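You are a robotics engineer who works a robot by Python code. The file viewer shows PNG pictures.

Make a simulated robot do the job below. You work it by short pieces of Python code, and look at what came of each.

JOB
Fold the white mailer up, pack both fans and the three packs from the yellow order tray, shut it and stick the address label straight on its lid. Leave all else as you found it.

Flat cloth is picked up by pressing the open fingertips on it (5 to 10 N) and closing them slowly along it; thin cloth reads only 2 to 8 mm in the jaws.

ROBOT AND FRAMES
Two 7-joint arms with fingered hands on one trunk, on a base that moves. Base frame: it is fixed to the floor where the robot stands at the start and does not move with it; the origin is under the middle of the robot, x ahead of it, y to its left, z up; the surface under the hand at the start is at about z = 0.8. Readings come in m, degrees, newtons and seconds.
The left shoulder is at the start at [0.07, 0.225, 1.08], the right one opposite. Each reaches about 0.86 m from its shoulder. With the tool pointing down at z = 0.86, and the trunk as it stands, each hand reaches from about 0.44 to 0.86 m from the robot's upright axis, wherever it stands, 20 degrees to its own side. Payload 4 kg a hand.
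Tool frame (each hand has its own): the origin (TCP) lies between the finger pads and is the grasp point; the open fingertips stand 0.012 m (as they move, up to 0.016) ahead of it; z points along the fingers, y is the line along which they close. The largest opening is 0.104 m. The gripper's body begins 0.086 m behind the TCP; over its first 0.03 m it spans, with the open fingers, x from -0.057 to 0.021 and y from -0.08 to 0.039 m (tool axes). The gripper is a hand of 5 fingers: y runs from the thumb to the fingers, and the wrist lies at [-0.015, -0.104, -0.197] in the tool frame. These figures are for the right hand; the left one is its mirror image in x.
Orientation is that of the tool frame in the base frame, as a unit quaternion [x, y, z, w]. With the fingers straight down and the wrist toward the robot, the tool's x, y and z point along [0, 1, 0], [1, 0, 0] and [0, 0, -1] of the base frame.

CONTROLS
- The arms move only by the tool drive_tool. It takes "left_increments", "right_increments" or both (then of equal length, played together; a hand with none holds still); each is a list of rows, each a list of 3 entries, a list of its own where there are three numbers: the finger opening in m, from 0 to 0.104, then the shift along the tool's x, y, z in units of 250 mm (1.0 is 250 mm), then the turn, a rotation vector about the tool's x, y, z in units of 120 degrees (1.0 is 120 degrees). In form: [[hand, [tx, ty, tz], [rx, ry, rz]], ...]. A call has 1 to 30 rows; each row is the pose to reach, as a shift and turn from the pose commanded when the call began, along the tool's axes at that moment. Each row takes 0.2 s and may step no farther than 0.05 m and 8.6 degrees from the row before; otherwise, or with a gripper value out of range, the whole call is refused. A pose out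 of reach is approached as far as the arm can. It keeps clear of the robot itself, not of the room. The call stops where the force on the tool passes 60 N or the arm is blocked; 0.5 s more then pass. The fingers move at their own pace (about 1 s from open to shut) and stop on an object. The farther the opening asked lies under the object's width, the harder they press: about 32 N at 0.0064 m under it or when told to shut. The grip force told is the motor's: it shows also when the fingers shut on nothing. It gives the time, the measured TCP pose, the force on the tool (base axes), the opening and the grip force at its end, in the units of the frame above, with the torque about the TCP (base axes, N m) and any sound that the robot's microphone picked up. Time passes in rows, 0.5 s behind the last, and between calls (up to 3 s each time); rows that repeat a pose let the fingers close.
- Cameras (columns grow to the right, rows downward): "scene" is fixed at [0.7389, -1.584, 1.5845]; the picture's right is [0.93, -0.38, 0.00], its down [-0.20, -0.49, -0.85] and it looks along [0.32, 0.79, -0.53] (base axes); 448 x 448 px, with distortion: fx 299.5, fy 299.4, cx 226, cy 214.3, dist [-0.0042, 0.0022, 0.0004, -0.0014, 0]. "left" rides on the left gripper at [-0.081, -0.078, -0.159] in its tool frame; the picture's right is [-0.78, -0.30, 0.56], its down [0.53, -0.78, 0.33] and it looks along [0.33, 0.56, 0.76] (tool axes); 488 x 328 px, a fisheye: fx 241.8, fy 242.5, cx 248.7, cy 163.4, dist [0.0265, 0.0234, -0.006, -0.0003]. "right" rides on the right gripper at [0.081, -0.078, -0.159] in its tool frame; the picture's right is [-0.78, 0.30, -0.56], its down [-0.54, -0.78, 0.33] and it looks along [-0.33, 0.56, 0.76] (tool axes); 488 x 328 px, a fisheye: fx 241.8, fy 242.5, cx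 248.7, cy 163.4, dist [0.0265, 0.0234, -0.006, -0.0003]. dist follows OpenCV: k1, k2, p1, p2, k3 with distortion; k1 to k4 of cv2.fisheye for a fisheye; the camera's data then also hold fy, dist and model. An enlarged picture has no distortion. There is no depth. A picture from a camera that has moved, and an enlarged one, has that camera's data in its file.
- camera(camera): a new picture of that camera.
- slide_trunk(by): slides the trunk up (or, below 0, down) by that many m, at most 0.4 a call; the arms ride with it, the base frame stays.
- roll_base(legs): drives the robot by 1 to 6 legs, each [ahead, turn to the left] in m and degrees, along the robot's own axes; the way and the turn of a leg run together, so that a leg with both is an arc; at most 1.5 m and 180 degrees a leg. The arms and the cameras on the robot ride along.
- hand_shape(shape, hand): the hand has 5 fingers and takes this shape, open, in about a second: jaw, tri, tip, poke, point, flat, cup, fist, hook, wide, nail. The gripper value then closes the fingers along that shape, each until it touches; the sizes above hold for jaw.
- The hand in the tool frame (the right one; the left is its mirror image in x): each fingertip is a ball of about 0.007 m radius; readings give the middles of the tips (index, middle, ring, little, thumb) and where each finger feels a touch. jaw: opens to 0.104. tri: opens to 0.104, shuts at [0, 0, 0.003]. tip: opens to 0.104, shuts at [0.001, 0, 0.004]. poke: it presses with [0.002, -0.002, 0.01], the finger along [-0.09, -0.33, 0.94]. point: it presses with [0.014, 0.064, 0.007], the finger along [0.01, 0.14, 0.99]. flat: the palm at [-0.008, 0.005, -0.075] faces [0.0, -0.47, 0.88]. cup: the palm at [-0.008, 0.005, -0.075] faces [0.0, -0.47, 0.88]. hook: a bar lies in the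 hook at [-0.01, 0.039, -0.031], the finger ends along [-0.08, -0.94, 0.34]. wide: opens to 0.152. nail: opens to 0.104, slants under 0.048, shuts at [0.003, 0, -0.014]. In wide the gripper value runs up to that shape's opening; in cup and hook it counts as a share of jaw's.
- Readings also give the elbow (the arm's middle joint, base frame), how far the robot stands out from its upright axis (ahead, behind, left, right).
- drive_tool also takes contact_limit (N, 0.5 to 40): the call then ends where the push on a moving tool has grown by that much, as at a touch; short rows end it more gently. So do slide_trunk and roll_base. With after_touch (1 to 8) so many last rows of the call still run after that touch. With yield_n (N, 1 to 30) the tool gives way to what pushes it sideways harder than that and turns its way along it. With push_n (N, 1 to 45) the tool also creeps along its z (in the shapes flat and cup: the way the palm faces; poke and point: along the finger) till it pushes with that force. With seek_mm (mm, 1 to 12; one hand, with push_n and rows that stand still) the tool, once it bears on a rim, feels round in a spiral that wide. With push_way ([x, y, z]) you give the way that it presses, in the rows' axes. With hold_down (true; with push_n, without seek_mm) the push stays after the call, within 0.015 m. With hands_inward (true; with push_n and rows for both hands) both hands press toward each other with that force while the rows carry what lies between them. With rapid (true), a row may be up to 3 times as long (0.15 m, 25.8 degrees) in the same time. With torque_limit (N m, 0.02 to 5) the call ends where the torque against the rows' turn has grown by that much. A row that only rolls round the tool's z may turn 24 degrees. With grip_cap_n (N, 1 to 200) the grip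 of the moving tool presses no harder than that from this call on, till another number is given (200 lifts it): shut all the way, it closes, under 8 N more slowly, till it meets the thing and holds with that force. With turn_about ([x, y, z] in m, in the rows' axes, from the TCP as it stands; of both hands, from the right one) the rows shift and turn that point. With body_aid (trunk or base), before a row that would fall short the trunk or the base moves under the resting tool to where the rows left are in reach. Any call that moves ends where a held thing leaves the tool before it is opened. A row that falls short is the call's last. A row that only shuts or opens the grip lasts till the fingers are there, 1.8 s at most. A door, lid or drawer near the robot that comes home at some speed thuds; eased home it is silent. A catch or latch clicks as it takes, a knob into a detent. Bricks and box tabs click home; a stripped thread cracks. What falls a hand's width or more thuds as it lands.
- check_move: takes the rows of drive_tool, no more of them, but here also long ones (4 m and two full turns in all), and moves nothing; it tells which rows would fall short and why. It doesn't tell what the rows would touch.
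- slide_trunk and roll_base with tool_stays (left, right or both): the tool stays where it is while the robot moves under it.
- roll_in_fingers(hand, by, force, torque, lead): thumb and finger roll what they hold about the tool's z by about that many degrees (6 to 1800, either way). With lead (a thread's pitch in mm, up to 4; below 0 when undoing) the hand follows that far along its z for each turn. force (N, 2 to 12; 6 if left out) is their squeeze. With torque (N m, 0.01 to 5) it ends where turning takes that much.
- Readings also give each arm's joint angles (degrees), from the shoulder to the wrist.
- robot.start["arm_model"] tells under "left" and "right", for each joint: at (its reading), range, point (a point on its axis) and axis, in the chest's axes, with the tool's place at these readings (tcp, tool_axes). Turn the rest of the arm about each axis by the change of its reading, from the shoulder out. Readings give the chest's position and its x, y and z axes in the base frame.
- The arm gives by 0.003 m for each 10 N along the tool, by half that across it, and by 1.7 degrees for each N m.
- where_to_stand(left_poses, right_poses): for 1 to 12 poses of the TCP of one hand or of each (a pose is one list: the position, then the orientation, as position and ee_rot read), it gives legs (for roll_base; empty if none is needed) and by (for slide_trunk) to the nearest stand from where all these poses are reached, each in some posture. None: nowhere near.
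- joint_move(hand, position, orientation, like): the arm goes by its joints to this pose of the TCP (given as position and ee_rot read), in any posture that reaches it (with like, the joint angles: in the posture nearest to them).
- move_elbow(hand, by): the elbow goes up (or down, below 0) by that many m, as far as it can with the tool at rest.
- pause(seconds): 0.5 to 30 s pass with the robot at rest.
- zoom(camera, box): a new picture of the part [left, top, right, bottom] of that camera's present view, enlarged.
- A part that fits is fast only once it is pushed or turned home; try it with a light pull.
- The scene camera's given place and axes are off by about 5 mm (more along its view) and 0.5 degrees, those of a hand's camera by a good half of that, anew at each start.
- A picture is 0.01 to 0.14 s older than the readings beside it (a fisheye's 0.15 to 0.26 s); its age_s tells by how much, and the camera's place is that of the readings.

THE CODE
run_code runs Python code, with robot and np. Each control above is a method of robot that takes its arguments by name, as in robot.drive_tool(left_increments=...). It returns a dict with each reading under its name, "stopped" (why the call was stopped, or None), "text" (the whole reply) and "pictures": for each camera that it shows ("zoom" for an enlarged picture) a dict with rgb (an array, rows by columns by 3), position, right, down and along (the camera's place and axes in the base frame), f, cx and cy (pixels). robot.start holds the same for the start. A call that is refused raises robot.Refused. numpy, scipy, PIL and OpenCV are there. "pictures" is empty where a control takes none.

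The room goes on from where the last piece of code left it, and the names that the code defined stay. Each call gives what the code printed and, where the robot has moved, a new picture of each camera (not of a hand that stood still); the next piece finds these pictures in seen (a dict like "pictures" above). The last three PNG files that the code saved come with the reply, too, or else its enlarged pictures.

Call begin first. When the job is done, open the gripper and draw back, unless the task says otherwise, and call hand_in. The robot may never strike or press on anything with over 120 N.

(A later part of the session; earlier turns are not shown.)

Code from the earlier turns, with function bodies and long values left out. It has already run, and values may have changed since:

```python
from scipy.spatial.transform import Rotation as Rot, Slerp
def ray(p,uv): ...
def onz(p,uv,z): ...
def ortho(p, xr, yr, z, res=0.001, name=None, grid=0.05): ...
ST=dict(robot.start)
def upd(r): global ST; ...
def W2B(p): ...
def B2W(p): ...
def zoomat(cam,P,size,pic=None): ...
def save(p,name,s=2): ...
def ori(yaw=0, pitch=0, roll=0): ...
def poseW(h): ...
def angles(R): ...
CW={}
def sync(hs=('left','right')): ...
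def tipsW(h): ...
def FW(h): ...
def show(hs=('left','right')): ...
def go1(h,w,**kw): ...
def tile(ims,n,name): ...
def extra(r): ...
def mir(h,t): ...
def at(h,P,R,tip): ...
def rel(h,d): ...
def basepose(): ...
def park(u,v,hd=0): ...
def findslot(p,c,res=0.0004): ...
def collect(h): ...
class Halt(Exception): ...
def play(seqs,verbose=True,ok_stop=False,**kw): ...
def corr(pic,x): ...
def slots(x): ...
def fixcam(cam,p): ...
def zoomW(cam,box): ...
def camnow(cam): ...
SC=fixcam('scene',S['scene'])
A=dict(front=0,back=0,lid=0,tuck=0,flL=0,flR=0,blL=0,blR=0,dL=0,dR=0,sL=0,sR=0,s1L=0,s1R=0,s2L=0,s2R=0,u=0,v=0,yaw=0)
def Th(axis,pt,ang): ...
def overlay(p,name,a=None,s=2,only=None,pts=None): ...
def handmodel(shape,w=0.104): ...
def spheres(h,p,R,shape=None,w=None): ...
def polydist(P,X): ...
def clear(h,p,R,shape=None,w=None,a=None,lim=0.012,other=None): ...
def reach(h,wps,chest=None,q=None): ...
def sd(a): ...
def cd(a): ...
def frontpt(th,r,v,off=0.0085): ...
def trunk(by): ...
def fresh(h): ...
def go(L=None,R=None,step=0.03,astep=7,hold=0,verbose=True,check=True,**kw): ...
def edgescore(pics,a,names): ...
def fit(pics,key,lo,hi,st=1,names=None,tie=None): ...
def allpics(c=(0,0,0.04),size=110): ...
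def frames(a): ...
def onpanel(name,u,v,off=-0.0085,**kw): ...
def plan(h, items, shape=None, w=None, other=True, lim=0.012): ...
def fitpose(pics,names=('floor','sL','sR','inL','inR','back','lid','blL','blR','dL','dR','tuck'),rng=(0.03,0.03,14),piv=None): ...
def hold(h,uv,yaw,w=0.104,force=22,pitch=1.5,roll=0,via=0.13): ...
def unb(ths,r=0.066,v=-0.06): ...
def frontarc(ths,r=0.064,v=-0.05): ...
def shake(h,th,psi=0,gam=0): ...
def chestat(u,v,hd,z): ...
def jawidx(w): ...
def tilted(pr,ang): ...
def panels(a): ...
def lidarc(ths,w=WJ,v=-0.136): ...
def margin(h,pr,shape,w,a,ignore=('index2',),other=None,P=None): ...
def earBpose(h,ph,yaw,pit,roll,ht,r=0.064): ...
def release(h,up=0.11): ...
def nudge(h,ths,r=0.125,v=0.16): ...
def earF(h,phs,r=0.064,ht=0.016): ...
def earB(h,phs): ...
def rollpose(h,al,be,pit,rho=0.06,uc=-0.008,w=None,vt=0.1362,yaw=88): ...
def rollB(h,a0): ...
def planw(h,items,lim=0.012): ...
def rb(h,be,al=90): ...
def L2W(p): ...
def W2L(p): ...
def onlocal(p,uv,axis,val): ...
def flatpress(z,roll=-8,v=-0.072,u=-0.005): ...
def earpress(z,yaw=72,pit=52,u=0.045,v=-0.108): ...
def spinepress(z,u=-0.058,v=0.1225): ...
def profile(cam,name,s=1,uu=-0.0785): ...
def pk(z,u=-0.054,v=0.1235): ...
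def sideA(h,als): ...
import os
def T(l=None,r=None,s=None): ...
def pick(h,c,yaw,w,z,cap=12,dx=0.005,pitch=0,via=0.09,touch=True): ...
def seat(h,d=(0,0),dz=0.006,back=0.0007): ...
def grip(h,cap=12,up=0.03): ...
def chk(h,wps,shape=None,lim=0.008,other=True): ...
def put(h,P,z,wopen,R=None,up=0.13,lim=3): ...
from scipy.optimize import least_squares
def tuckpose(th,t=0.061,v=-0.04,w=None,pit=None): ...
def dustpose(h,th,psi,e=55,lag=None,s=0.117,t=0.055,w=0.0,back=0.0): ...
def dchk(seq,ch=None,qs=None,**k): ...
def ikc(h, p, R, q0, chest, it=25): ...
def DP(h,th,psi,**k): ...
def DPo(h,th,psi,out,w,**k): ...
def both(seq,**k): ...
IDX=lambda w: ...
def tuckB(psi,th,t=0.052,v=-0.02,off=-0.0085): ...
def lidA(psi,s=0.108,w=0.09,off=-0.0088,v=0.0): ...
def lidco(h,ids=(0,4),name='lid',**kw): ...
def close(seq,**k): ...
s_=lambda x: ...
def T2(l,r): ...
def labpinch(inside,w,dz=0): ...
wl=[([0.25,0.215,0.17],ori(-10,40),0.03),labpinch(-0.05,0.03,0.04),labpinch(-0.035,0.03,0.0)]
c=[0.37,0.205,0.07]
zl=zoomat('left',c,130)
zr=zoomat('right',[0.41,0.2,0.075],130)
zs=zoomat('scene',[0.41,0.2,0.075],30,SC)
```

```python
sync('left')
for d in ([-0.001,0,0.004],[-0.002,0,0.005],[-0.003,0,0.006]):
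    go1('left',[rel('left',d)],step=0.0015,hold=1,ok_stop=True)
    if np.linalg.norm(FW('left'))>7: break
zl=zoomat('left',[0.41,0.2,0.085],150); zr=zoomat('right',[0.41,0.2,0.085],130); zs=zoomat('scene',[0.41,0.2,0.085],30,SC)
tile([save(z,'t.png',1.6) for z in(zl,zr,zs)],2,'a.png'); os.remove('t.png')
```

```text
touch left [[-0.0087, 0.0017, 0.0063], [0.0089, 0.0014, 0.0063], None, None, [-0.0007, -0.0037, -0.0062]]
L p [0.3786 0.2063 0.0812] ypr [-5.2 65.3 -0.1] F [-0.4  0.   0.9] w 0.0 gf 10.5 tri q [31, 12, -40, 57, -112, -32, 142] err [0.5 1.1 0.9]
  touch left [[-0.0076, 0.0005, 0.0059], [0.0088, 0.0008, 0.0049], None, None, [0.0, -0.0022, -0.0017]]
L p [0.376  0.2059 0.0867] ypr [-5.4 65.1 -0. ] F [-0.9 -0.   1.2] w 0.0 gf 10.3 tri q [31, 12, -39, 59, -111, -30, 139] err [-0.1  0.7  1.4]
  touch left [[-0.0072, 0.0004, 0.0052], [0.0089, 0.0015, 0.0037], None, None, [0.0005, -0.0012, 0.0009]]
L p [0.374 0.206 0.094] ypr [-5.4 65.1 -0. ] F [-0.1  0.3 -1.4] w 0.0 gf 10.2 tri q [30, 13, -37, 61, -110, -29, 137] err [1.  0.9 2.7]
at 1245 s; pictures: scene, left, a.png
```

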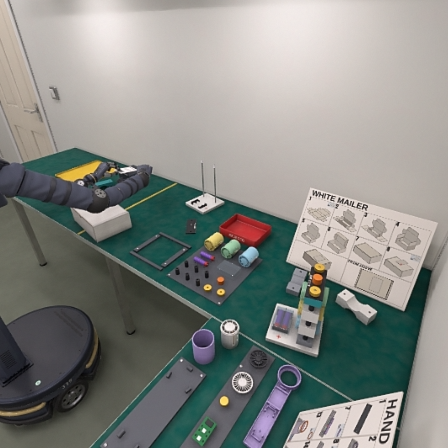

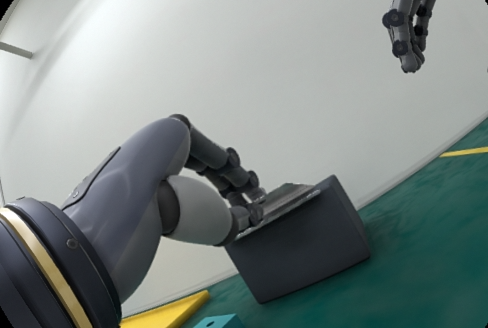

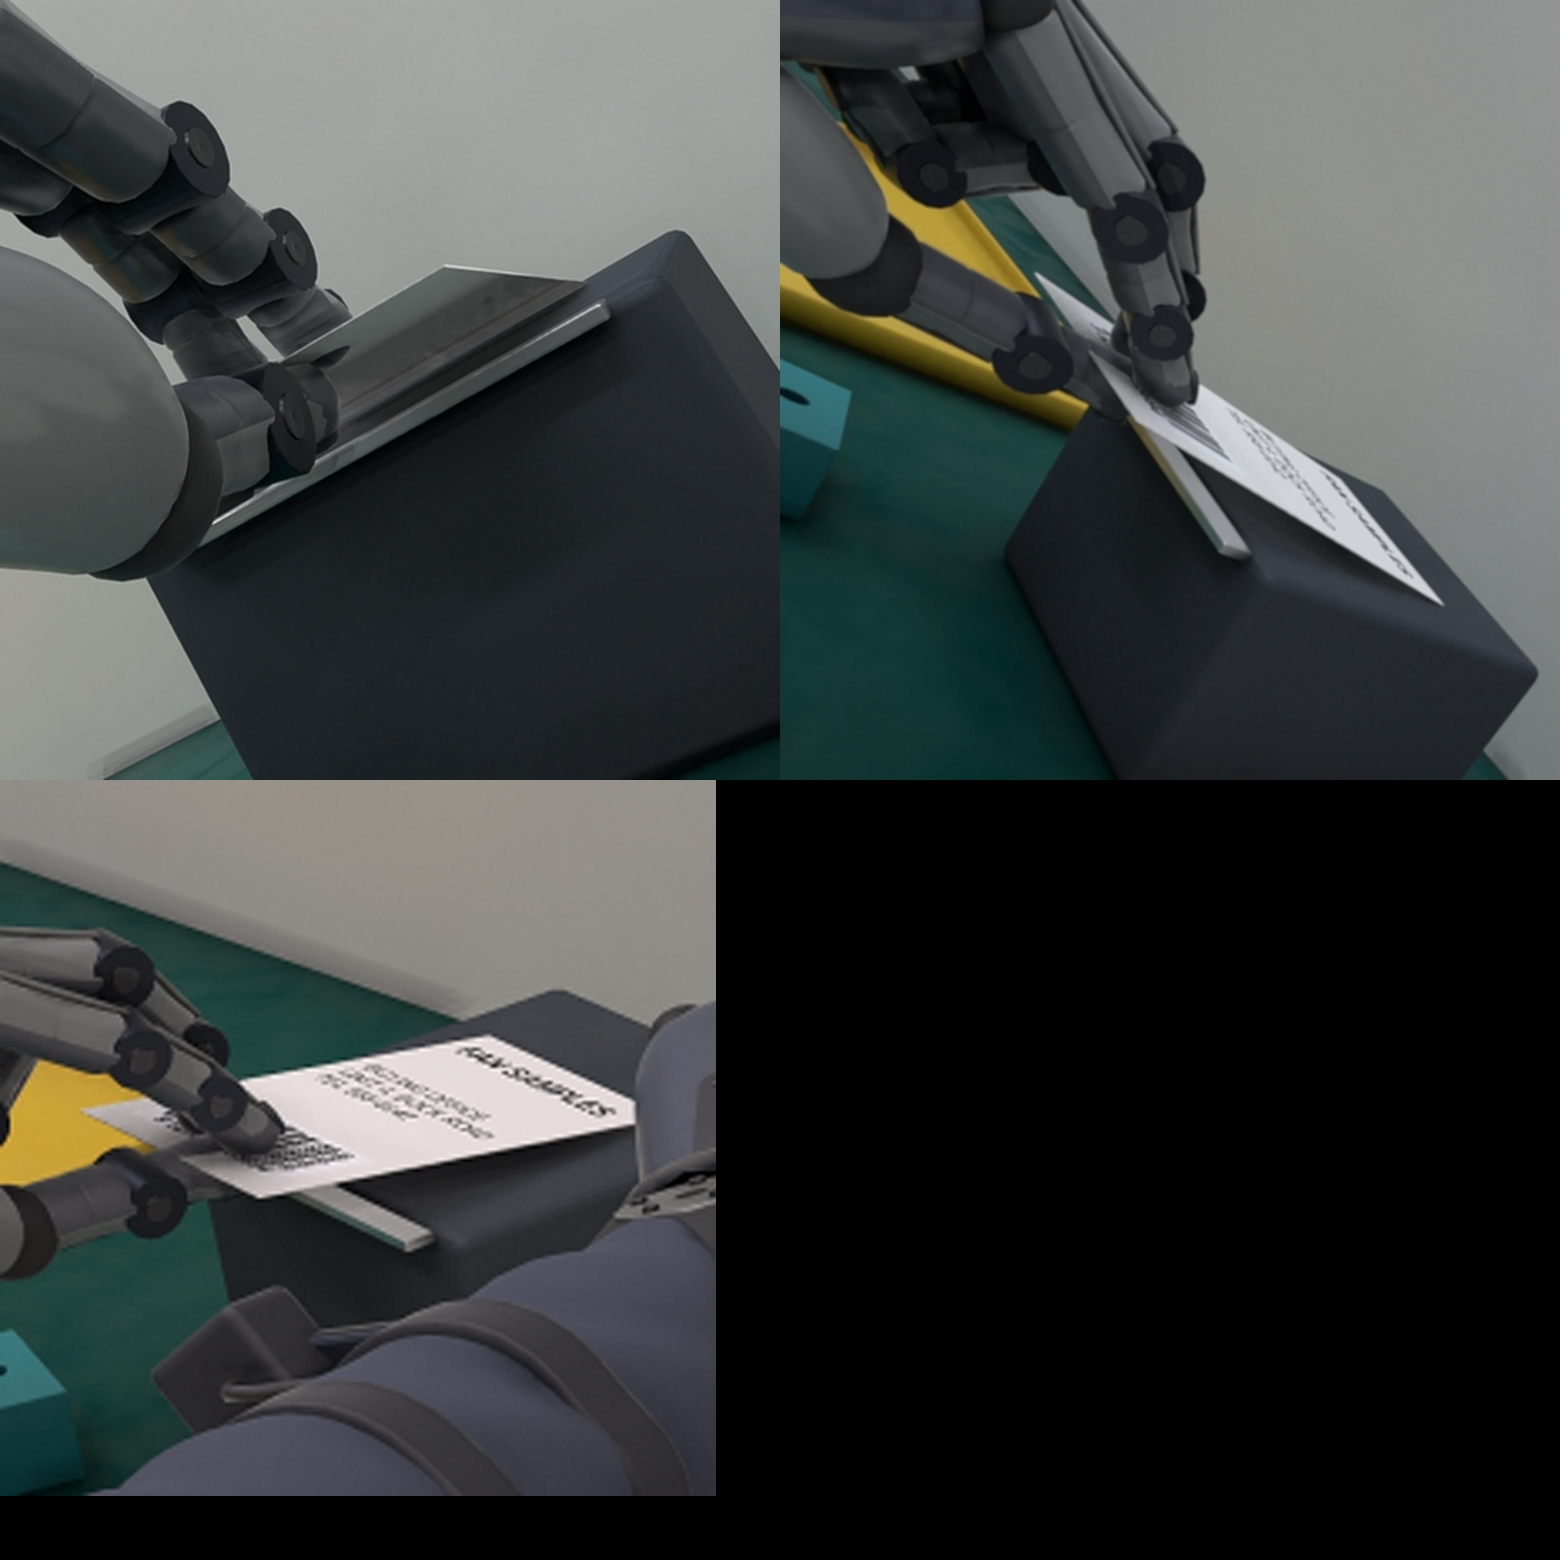

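```python
for d in ([-0.002,0,0.012],[-0.003,0,0.015],[-0.004,0,0.02],[-0.006,0,0.02]):
    go1('left',[rel('left',d)],step=0.004,hold=1,ok_stop=True)
    if np.linalg.norm(FW('left'))>7: break
c=poseW('left')[0]+[0.04,0,-0.015]
zl=zoomat('left',c,170); zr=zoomat('right',c,150); zs=zoomat('scene',c,36,SC)
tile([save(z,'t.png',1.6) for z in(zl,zr,zs)],2,'a.png'); os.remove('t.png')
```

```text
touch left [[-0.0089, -0.0004, 0.0039], [0.0084, 0.0014, 0.0047], None, None, [0.0001, -0.0009, 0.0022]]
L p [0.3716 0.2045 0.1046] ypr [-5.4 65.1 -0. ] F [-0.  -0.2 -0.2] w 0.0 gf 10.3 tri q [28, 12, -35, 65, -108, -27, 133] err [ 0.5 -0.6  1.3]
  touch left [[-0.0078, -0.0003, 0.0042], [0.0102, 0.0012, 0.0026], None, None, [-0.0002, -0.0002, 0.0018]]
L p [0.3683 0.2054 0.1203] ypr [-5.2 65.1 -0. ] F [1.1 0.4 0.1] w 0.0 gf 9.7 tri q [27, 12, -32, 69, -105, -24, 127] err [0.3 0.2 2. ]
  touch left [[-0.0076, -0.0001, 0.0044], [0.0097, 0.0011, 0.0031], None, None, [0.0, -0.0002, 0.0027]]
L p [0.3655 0.2055 0.1393] ypr [-5.3 65.   0. ] F [ 0.1  0.9 -0.2] w 0.0 gf 10.2 tri q [25, 11, -28, 73, -101, -20, 119] err [1.4 0.3 1. ]
  touch left [[-0.0078, -0.0012, 0.0041], [0.0097, 0.0015, 0.0032], None, None, [-0.0001, -0.0012, 0.003]]
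L p [0.3591 0.2056 0.1592] ypr [-5.4 65.1 -0. ] F [ 0.3 -0.2 -0.5] w 0.0 gf 10.3 tri q [25, 12, -28, 79, -88, -20, 107] err [1.1 0.4 0.9]
at 1250 s; pictures: scene, left, a.png
```

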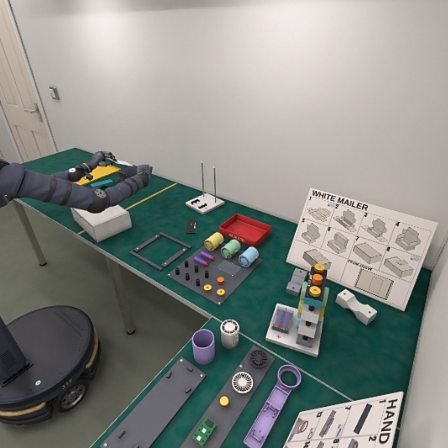

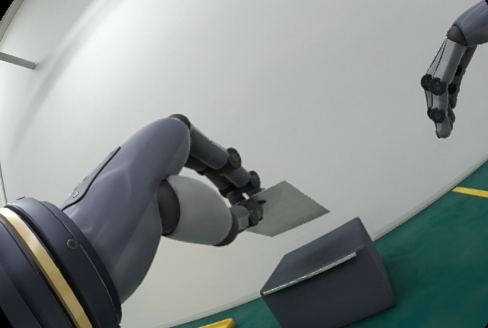

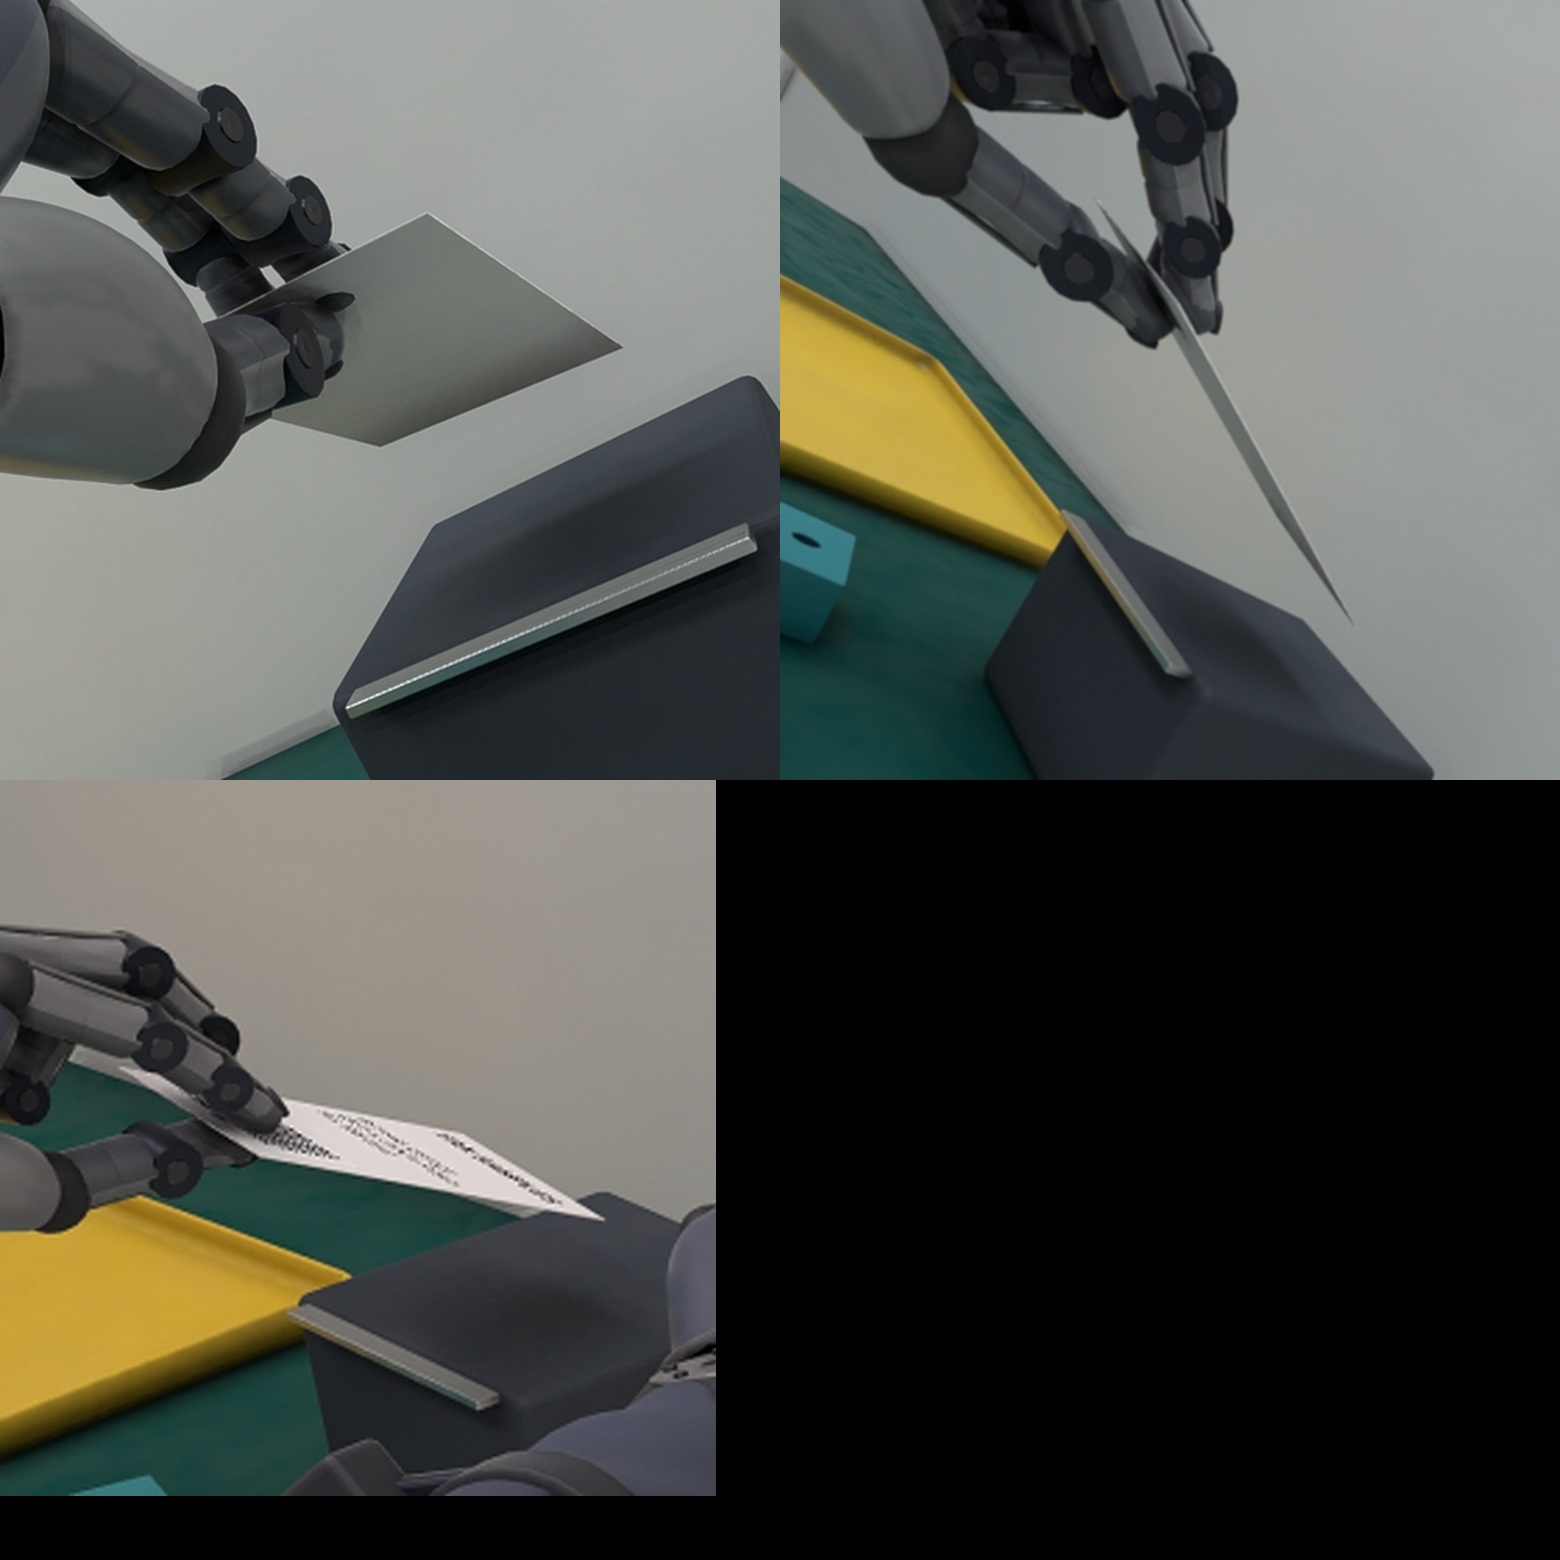

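```python
LC={'nL':[0,0.038,0],'nR':[0,-0.038,0],'fR':[0.114,-0.038,0],'fL':[0.114,0.038,0]}
def fitlabel(obs,x0):
    def res(x):
        R=Rot.from_euler('zyx',x[3:],degrees=True) if False else Rot.from_euler('ZYX',x[3:],degrees=True)
        out=[]
        for p,n,uv,wt in obs:
            X=x[:3]+R.apply(LC[n]); d=ray(p,uv); out.append(wt*np.cross(d,X-p['position']))
        return np.concatenate(out)
    s=least_squares(res,x0,x_scale=[.001]*3+[1]*3); print('pose',s.x.round(4),'res mm',(np.linalg.norm(s.fun.reshape(-1,3),axis=1)*1000).round(1)); return s.x
obs=[(zl,'nR',s_((427,213)),1),(zl,'fR',s_((623,348)),1),(zl,'fL',s_((381,446)),1),(zr,'nL',s_((1097-780,199)),.7),(zr,'fR',s_((1354-780,625)),.7),
 (zs,'nL',s_((118,1067-780)),.5),(zs,'nR',s_((255,1158-780)),.5),(zs,'fR',s_((605,1220-780)),.5),(zs,'fL',s_((447,1131-780)),.5)]
x=fitlabel(obs,[0.35,0.207,0.163,-5,25,0])
p,R=poseW('left'); RL=Rot.from_euler('ZYX',x[3:],degrees=True)
LT=(R.inv().apply(x[:3]-p),R.inv()*RL); print(LT[0].round(4),LT[1].as_matrix().round(3))
```

```text
pose [ 0.3486  0.206   0.1645 -4.9045 26.8741  5.3278] res mm [0.5 0.2 0.4 2.4 1.4 0.5 1.  0.9 2.5]
[-0.0005  0.0004 -0.0118] [[ 0.008  0.996 -0.089]
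 [-0.035  0.089  0.995]
 [ 0.999 -0.005  0.036]]
at 1250 s; pictures: none, as the robot has not moved
```

```python
ZL=0.0835
def labpose(beta,far=0.064,v=-0.019,dz=0.0,pitch_beta=None):
    # label tilted beta (far edge down) with far edge on the lid; hand orientation as if tilt were pitch_beta
    pb=beta if pitch_beta is None else pitch_beta
    Fp=L2W([far,v,ZL+dz]); Rb=Rot.from_euler('ZYX',[A['yaw'],beta,0],degrees=True); Rh=Rot.from_euler('ZYX',[A['yaw'],pb,0],degrees=True)*LT[1].inv()
    pin=Fp+Rb.apply([-0.114+0.0145,0,0])
    ptool=LT[0]+LT[1].apply([0.0145,0,0])
    return (pin-Rh.apply(ptool),Rh)
for b in [(-0.6,-0.12,-9.5),(-0.56,-0.12,-9.5)]:
    ch=chestat(*b,1.226)
    print(b,reach('left',[labpose(25,dz=0.04),labpose(25),labpose(14,pitch_beta=25)],ch),reach('right',[(L2W([0.05,-0.019,0.09]),ori(60,10)),([0.03,-0.3,0.13],ori(50,35))],ch))
print(angles(labpose(25)[1]),labpose(25)[0],labpose(14,pitch_beta=25)[0])
go1('right',[([0.25,-0.12,0.17],ori(35,30)),([0.16,-0.2,0.17],ori(30,25))],verbose=False)
trunk(0.08)
go1('left',[([0.25,0.24,0.24],)],step=0.02,ok_stop=True)
park(-0.58,-0.12,-9.5)
show(['left','right'])
```

```text
(-0.6, -0.12, -9.5) [([4, 13, -23, 103, -85, -28, 97], 0.0), ([4, 14, -25, 96, -98, -30, 112], 0.0), ([3, 15, -27, 94, -101, -32, 117], 0.0)] [([72, -13, -78, 20, 107, -44, -56], 0.02), ([52, 36, -61, 75, 119, -30, -65], 0.0)]
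(-0.56, -0.12, -9.5) [([-2, 14, -24, 110, -86, -29, 96], 0.0), ([-3, 14, -25, 103, -98, -31, 110], 0.0), ([-3, 16, -27, 100, -102, -34, 115], 0.0)] [([74, -6, -92, 36, 113, -38, -45], 0.0), ([53, 44, -69, 86, 124, -22, -64], 0.0)]
[-7.8 67.  -4.8] [ 0.03072775 -0.06442864  0.12666665] [ 0.02444925 -0.06337196  0.10868736]
  >> left_touch: [[-0.0089, -0.0013, 0.0042], [0.0098, 0.0013, 0.0029], -, -, [-0.0009, -0.0006, 0.0027]]
chest z 1.304
  touch left [[-0.0074, -0.0014, 0.0044], [0.0102, 0.0006, 0.0031], None, None, [-0.0014, -0.0006, 0.0029]]
L p [0.249  0.2385 0.2402] ypr [-5.2 64.9  0. ] F [-0.2  0.8  0.7] w 0.0 gf 9.7 tri q [6, 21, -24, 103, -77, -22, 94] err [-1.  -1.5  0.2]
[[0, np.float64(43.18568495307565)], [np.float64(-0.28665423760469244), 0], [0, np.float64(-52.785684953075645)]]
  >> left_touch: [[-0.0078, 0.0004, 0.0032], [0.0089, 0.0012, 0.0025], -, -, [-0.0002, -0.0001, 0.0032]]
(np.float64(-0.5817017195867789), np.float64(-0.11934556581086368), np.float64(-10.100000000000001))
L p [ 0.0545 -0.0695  0.242 ] ypr [-15.3  65.1  -0. ] F [-0.2 -0.9  0. ] w 0.0 gf 9.9 tri q [6, 20, -24, 103, -77, -22, 94] err [0. 0. 0.]
R p [-0.1093 -0.4871  0.2488] ypr [20.1 25.2 -0.1] F [-0.4  0.3 -0.1] w 0.0593 gf 0.0 jaw q [118, 74, -147, 117, 163, 10, -75] err [0. 0. 0.]
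at 1263 s; pictures: scene, right, left
```

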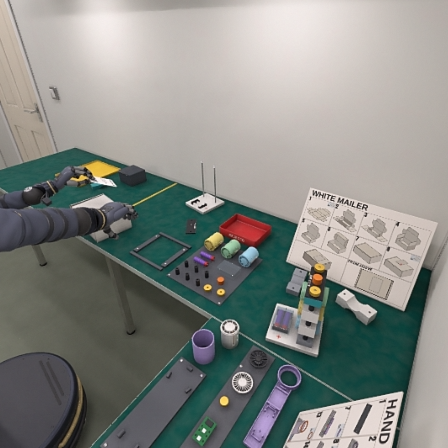

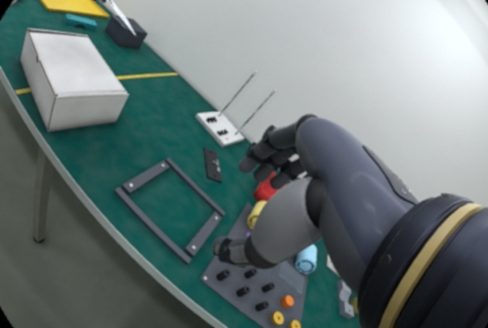

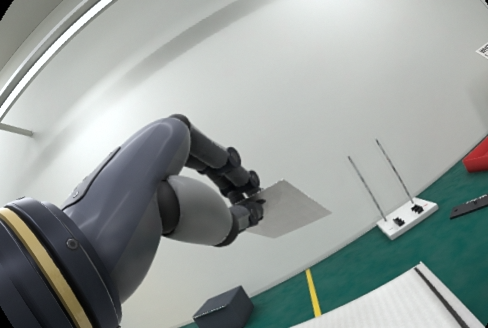

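```python
tgt=([0.04,-0.27,0.2],ori(18,3))
try:
    r=upd(robot.joint_move(hand='right',position=W2B([-0.06,-0.42,0.23]).tolist(),orientation=(Rot.from_euler('z',32,degrees=True)*ori(18,10)).as_quat().tolist(),like=[70,60,-80,110,60,-45,20])); extra(r); sync('right'); show(['right'])
except robot.Refused as e: print('refused',e)
assert not chk('right',[tgt])
go1('right',[tgt],verbose=False)
r=upd(robot.slide_trunk(by=-0.06,tool_stays='both')); extra(r); sync(); print(ST['chest position'])
go1('left',[labpose(25,dz=0.06),labpose(25,dz=0.03)],step=0.015,astep=4,hold=2,ok_stop=True); show(['right'])
c=L2W([0.0,-0.02,0.1])
zl=zoomat('left',L2W([0.02,-0.02,0.11]),200); zr=zoomat('right',c,210); zs=zoomat('scene',c,56,SC)
tile([save(z,'t.png',1.6) for z in(zl,zr,zs)],2,'a.png'); os.remove('t.png')
```

```text
>> left_touch: [[-0.008, 0.0003, 0.0035], [0.0088, 0.0006, 0.0024], -, -, [-0.0005, -0.0003, 0.0028]]
R p [-0.0596 -0.4205  0.2296] ypr [17.9  9.9 -0. ] F [-0.9  0.7 -0.3] w 0.0593 gf 0.0 jaw q [65, 60, -77, 110, 53, -44, 32] err [0. 0. 0.]
  >> left_touch: [[-0.0085, -0.0001, 0.003], [0.0082, 0.0011, 0.0018], -, -, [-0.0008, -0.0002, 0.0025]]
[0.1313, -0.6589, 1.2453]
  touch left [[-0.0086, -0.0003, 0.0029], [0.0087, 0.0002, 0.002], None, None, [-0.0012, 0.0004, 0.0029]]
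L p [ 0.0308 -0.0627  0.1567] ypr [-7.9 66.9 -4.8] F [-0.2  0.8  0.1] w 0.0 gf 10.0 tri q [1, 17, -26, 102, -93, -32, 108] err [0.1 1.7 0. ]
R p [ 0.0401 -0.2698  0.1988] ypr [18.   3.2  0.1] F [-0.   0.1 -0.5] w 0.0593 gf 0.1 jaw q [74, 27, -77, 87, 54, -60, 34] err [ 0.1  0.2 -0.4]
at 1273 s; pictures: scene, right, left, a.png
```

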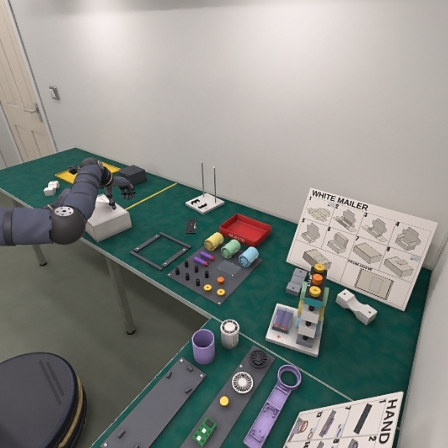

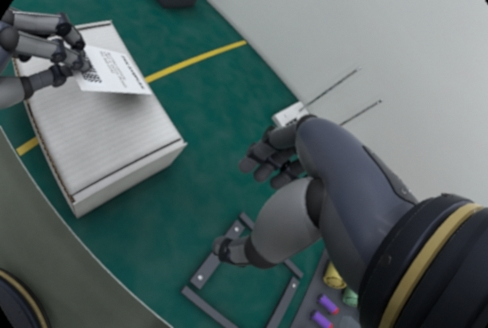

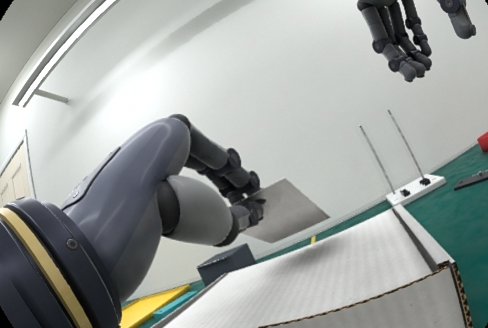

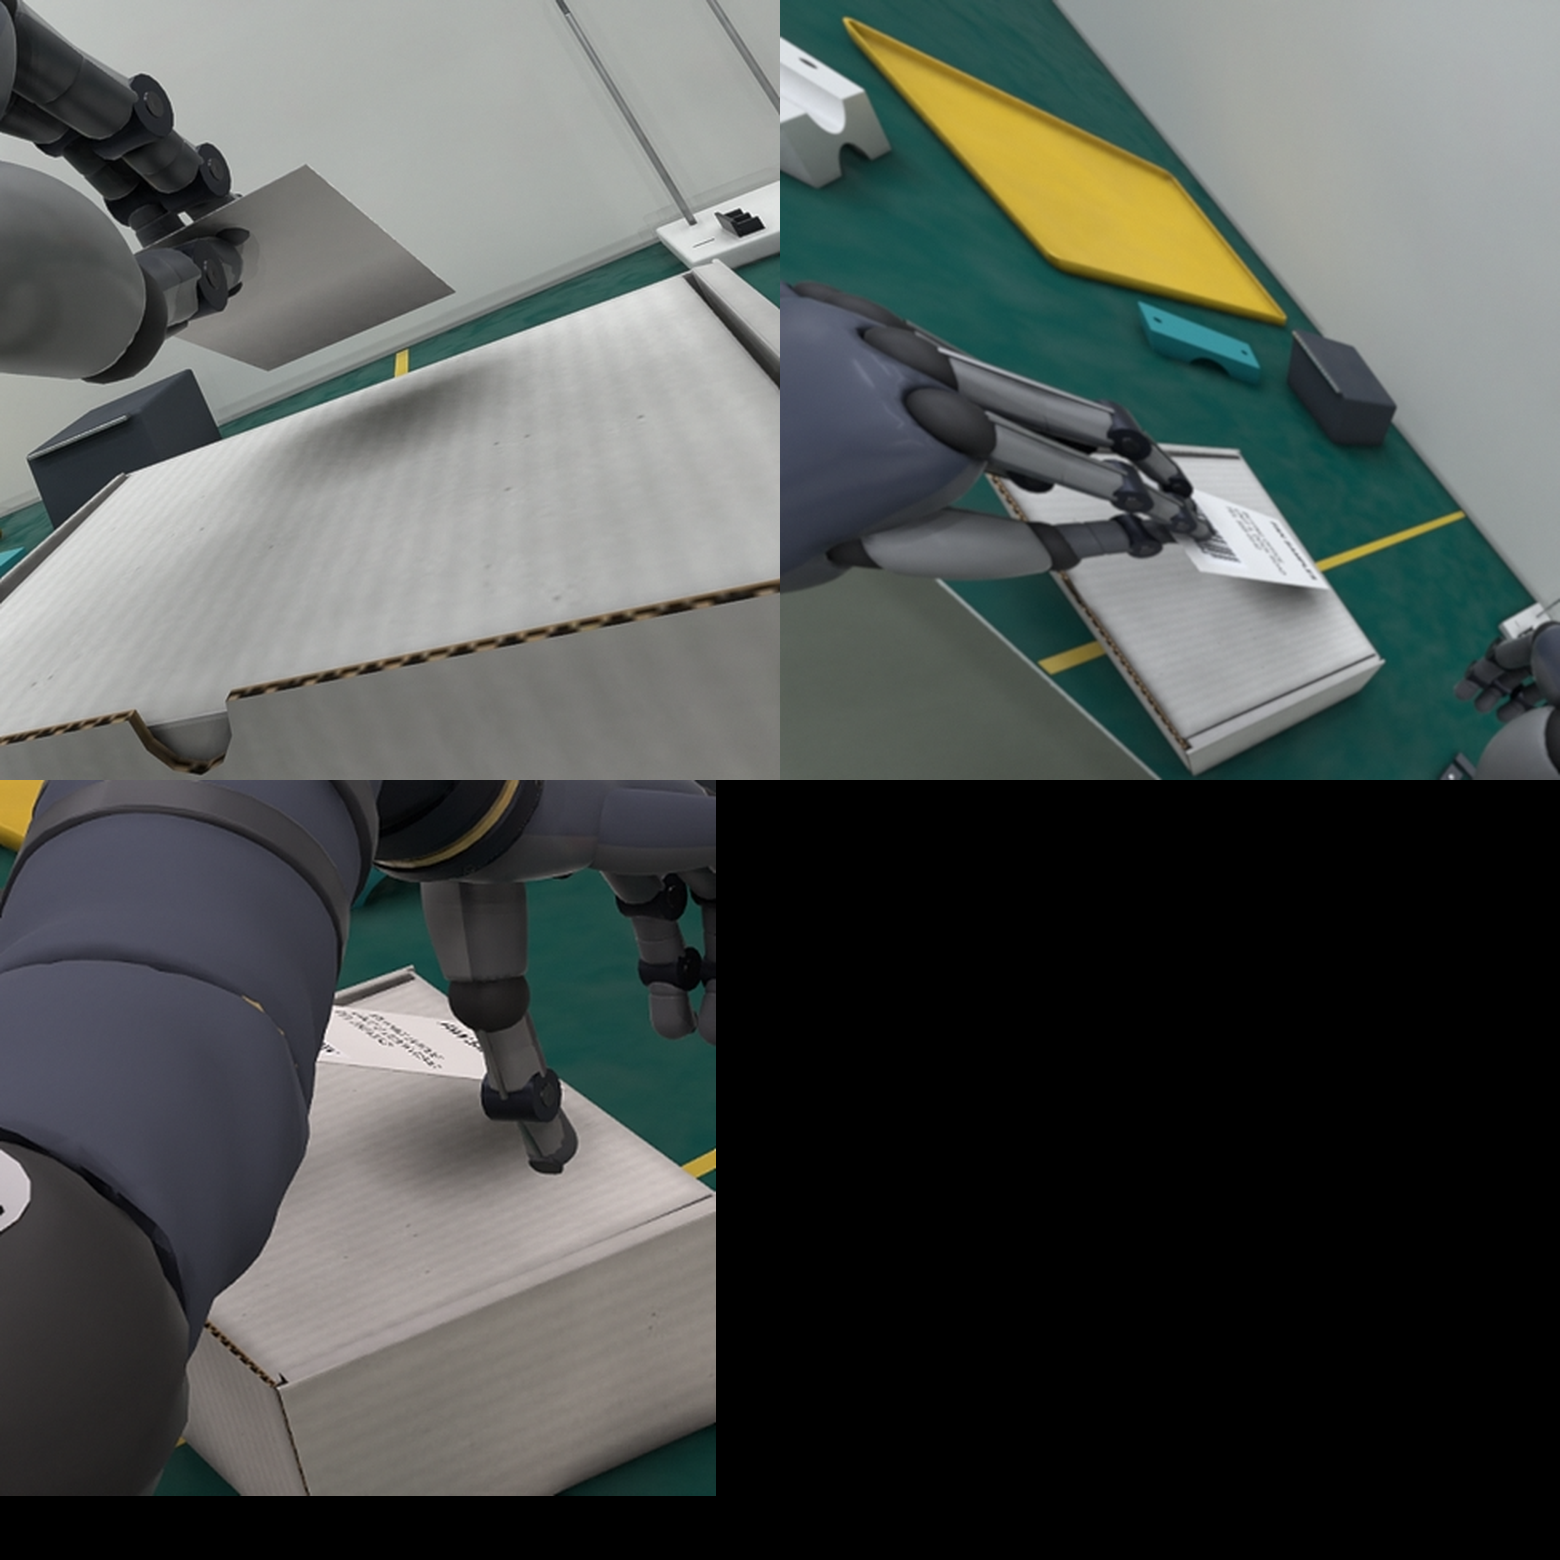

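```python
obs=[(zl,'nR',s_((305,165)),1),(zl,'fR',s_((455,292)),1),(zl,'fL',s_((268,371)),1),(zr,'nR',s_((1198-780,570)),.7),(zr,'fR',s_((1328-780,589)),.7),(zr,'fL',s_((1268-780,514)),.7)]
x=fitlabel(obs,[0.02,-0.06,0.16,-9,28,0])
p,R=poseW('left'); RL=Rot.from_euler('ZYX',x[3:],degrees=True)
LTn=(R.inv().apply(x[:3]-p),R.inv()*RL); print(LTn[0].round(4),LTn[1].as_matrix().round(3))
print('far corners',[(x[:3]+RL.apply(LC[k])).round(4) for k in('fL','fR')])
d=RL.apply([0,1,0]); print('far edge heading',np.degrees(np.arctan2(d[1],d[0]))-90)
pics=[zs,camnow('left'),camnow('right')]
fitpose(pics,names=('floor','front','sR','sL','back','lid'),rng=(0.002,0.002,1))
bl=onz(zr,s_((1241-780,450)),0.084); br=onz(zr,s_((1385-780,660)),0.084); fr=onz(zr,s_((1190-780,750)),0.084)
print(bl,br,fr,np.degrees(np.arctan2(*(bl-br)[[1,0]]))-90,np.degrees(np.arctan2(*(br-fr)[[1,0]])))
```

```text
pose [ 2.00000e-02 -6.10000e-02  1.62000e-01 -7.56830e+00  2.89531e+01
 -9.13200e-01] res mm [0.8 0.7 1.5 1.2 0.9 3.5]
[-0.0002  0.0006 -0.0122] [[ 0.046  0.997 -0.055]
 [-0.1    0.059  0.993]
 [ 0.994 -0.04   0.103]]
far corners [array([ 0.1236, -0.0364,  0.1063]), array([ 0.1141, -0.1118,  0.1073])]
far edge heading -7.126158539206898
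[(-5640, array([ 0.0613, -0.052 , -9.5293])), (-5635, array([ 0.0613, -0.052 , -9.6079])), (-5630, array([ 0.0613, -0.0519, -9.6973]))]
[0.16690861 0.05626979 0.084     ] [ 0.1241652  -0.19093182  0.084     ] [-0.03833026 -0.16168777  0.084     ] -9.809966471340289 -10.202218535478139
at 1273 s; pictures: none, as the robot has not moved
```

```python
LT=LTn; A['yaw']=-9.7
sync('left')
go1('left',[labpose(27,dz=0.015),labpose(27,dz=0.002)],step=0.005,astep=3,hold=1,ok_stop=True)
zl=zoomat('left',L2W([0.04,-0.02,0.10]),170); zr=zoomat('right',L2W([0.03,-0.02,0.09]),130)
tile([save(z,'t.png',1.6) for z in(zl,zr)],2,'a.png'); os.remove('t.png')
ortho(zr,(-0.06,0.2),(-0.22,0.1),0.0835,res=0.0003,name='b.png',grid=0)
```

```text
touch left [[-0.0075, -0.0002, 0.004], [0.0095, 0.0012, 0.0029], None, None, [0.0005, -0.0003, 0.0033]]
L p [ 0.0315 -0.0674  0.1326] ypr [-10.4  68.7  -3.9] F [ 0.1 -0.4  0.1] w 0.0 gf 10.0 tri q [3, 20, -31, 96, -102, -36, 121] err [-0.5 -0.8  0.3]
at 1274 s; pictures: scene, left, a.png, b.png
```

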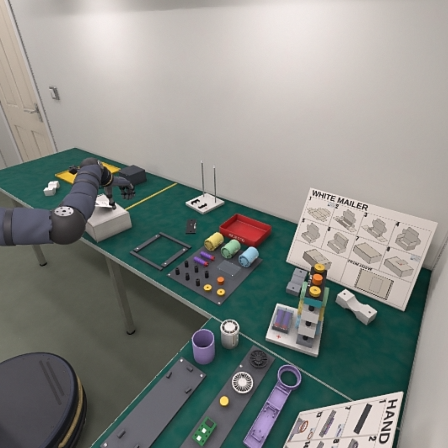

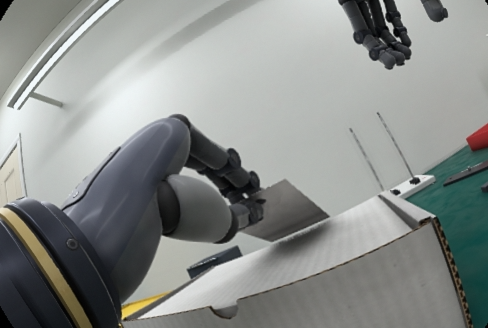

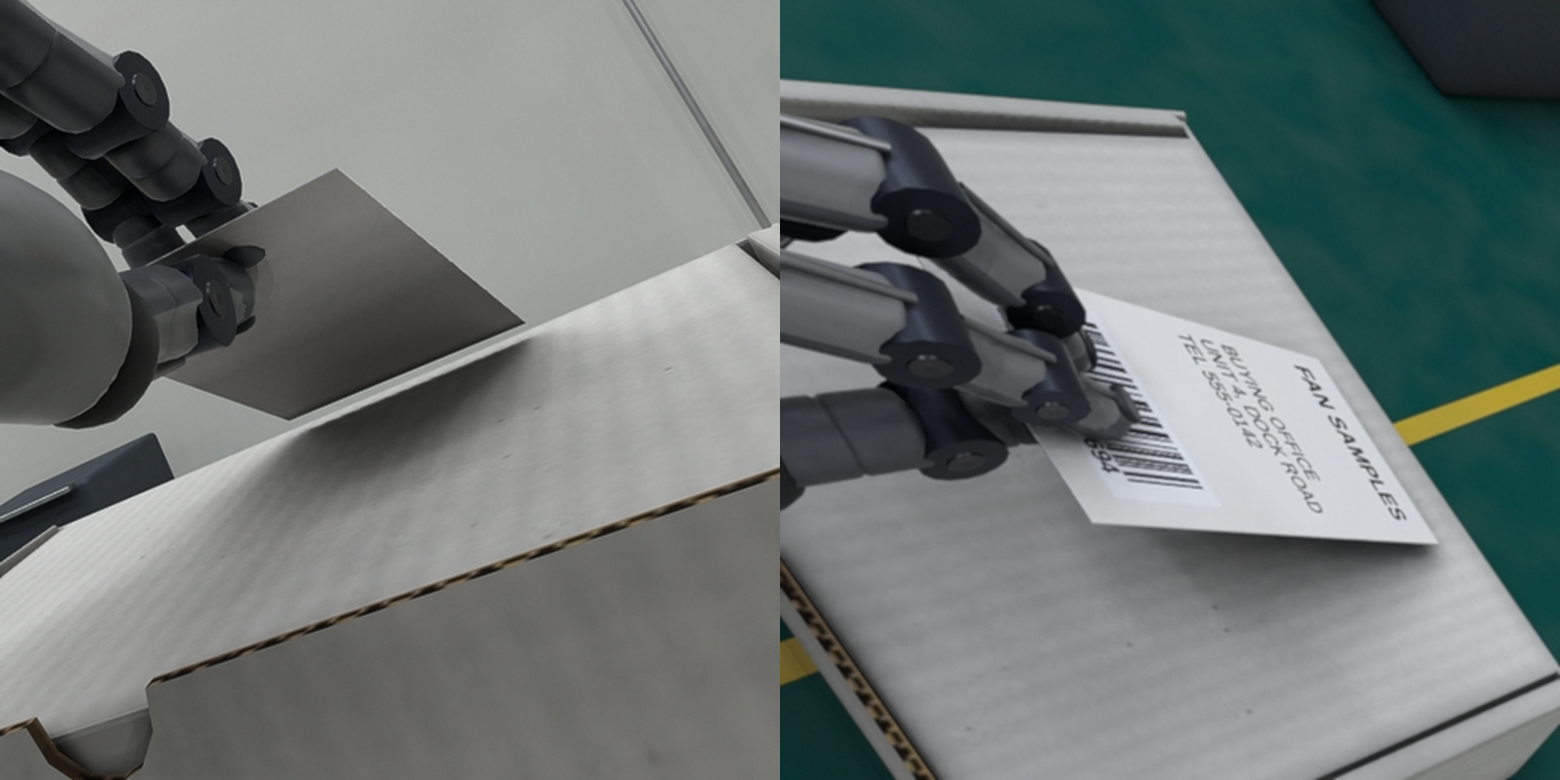

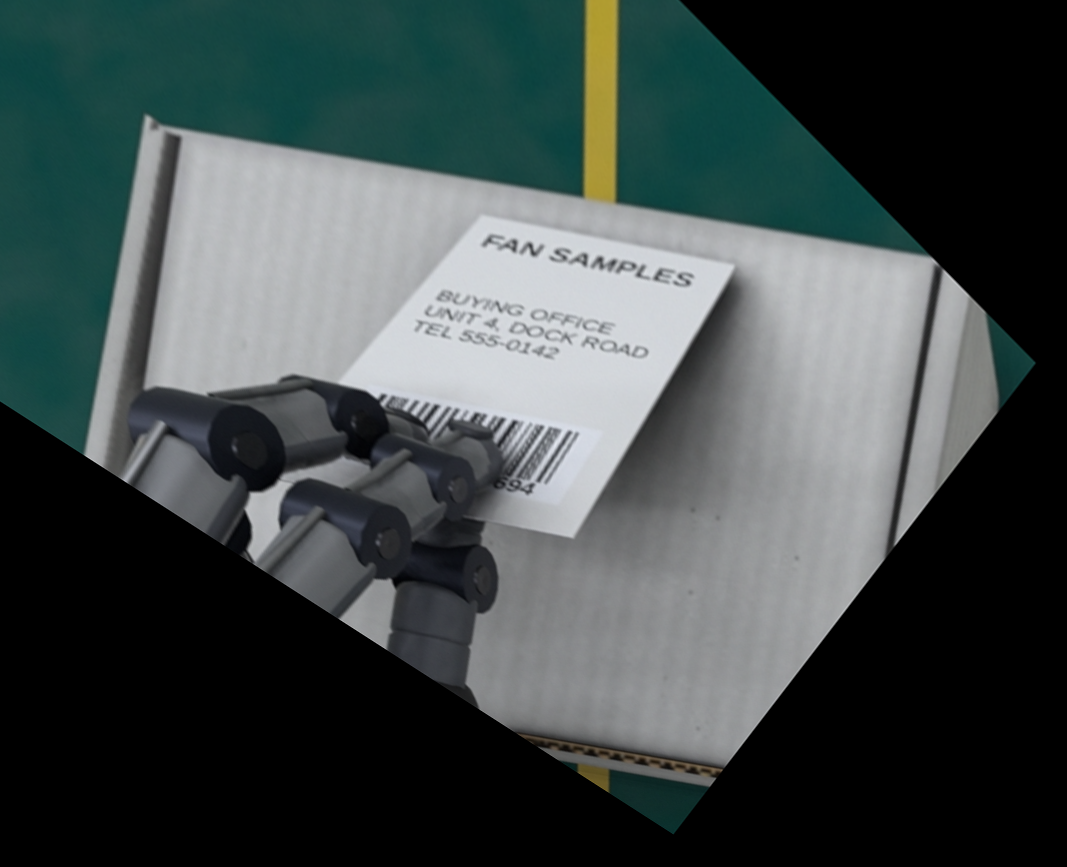

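```python
obs=[(zl,'nR',s_((336,169)),1),(zl,'fR',s_((525,323)),1),(zl,'fL',s_((290,419)),1),(zr,'nR',s_((1092-780,523)),1),(zr,'fR',s_((1438-780,544)),1),(zr,'fL',s_((1316-780,359)),1)]
x=fitlabel(obs,[0.02,-0.06,0.135,-9,28,0]); RL=Rot.from_euler('ZYX',x[3:],degrees=True)
print('far corners',[W2L(x[:3]+RL.apply(LC[k])).round(4) for k in('fL','fR')])
d=RL.apply([0,1,0]); print('far edge heading',np.degrees(np.arctan2(d[1],d[0]))-90)
def turnabout(h,P,ang,d=(0,0,0)):
    p,R=CW[h]; Q=Rot.from_euler('z',ang,degrees=True); return (np.array(P)+Q.apply(p-P)+d,Q*R)
sync('left')
Fm=x[:3]+RL.apply([0.114,0,0])
go1('left',[turnabout('left',Fm,1.2,(-0.004,0.0007,0))],hold=1,ok_stop=True)
p0,R0h=CW['left']; dv=np.array([cd(A['yaw']),sd(A['yaw']),0])
# set far edge down (4 mm), then arc about it
arc=[(p0+[0,0,-0.004],R0h)]+[(p0+[0,0,-0.004]+0.0995*np.array([*(-(cd(b)-cd(27))*dv[:2]),sd(b)-sd(27)]),R0h) for b in (25,23)]
go1('left',arc,step=0.002,hold=1,ok_stop=True)
zl=zoomat('left',L2W([0.04,-0.02,0.10]),170); zr=zoomat('right',L2W([0.03,-0.02,0.09]),130)
tile([save(z,'t.png',1.6) for z in(zl,zr)],2,'a.png'); os.remove('t.png')
ortho(zr,(-0.06,0.2),(-0.22,0.1),0.0835,res=0.0003,name='b.png',grid=0)
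```

```text
pose [  0.0268  -0.0636   0.1351 -10.8572  26.7245   0.5209] res mm [0.7 0.8 0.4 1.1 0.7 0.7]
far corners [array([0.0706, 0.0186, 0.0842]), array([ 0.0687, -0.0574,  0.0835])]
far edge heading -11.091442572345784
  touch left [[-0.0081, 0.0003, 0.0038], [0.0096, 0.0014, 0.0032], None, None, [-0.0005, 0.0003, 0.0026]]
L p [ 0.0277 -0.0695  0.1319] ypr [-9.4 68.6 -3.9] F [ 0.2 -1.  -0.3] w 0.0 gf 9.8 tri q [2, 19, -30, 96, -102, -36, 119] err [ 0.5 -0.8 -0.7]
  touch left [[-0.0081, 0.0004, 0.004], [0.0083, 0.0012, 0.0031], None, None, [0.0001, 0.0, 0.0024]]
L p [ 0.0229 -0.0704  0.1214] ypr [-9.5 68.6 -3.8] F [ 0.6 -0.  -0.1] w 0.0 gf 9.9 tri q [2, 19, -32, 95, -103, -38, 121] err [-1.4 -2.2 -0.9]
at 1276 s; pictures: scene, left, a.png, b.png
```

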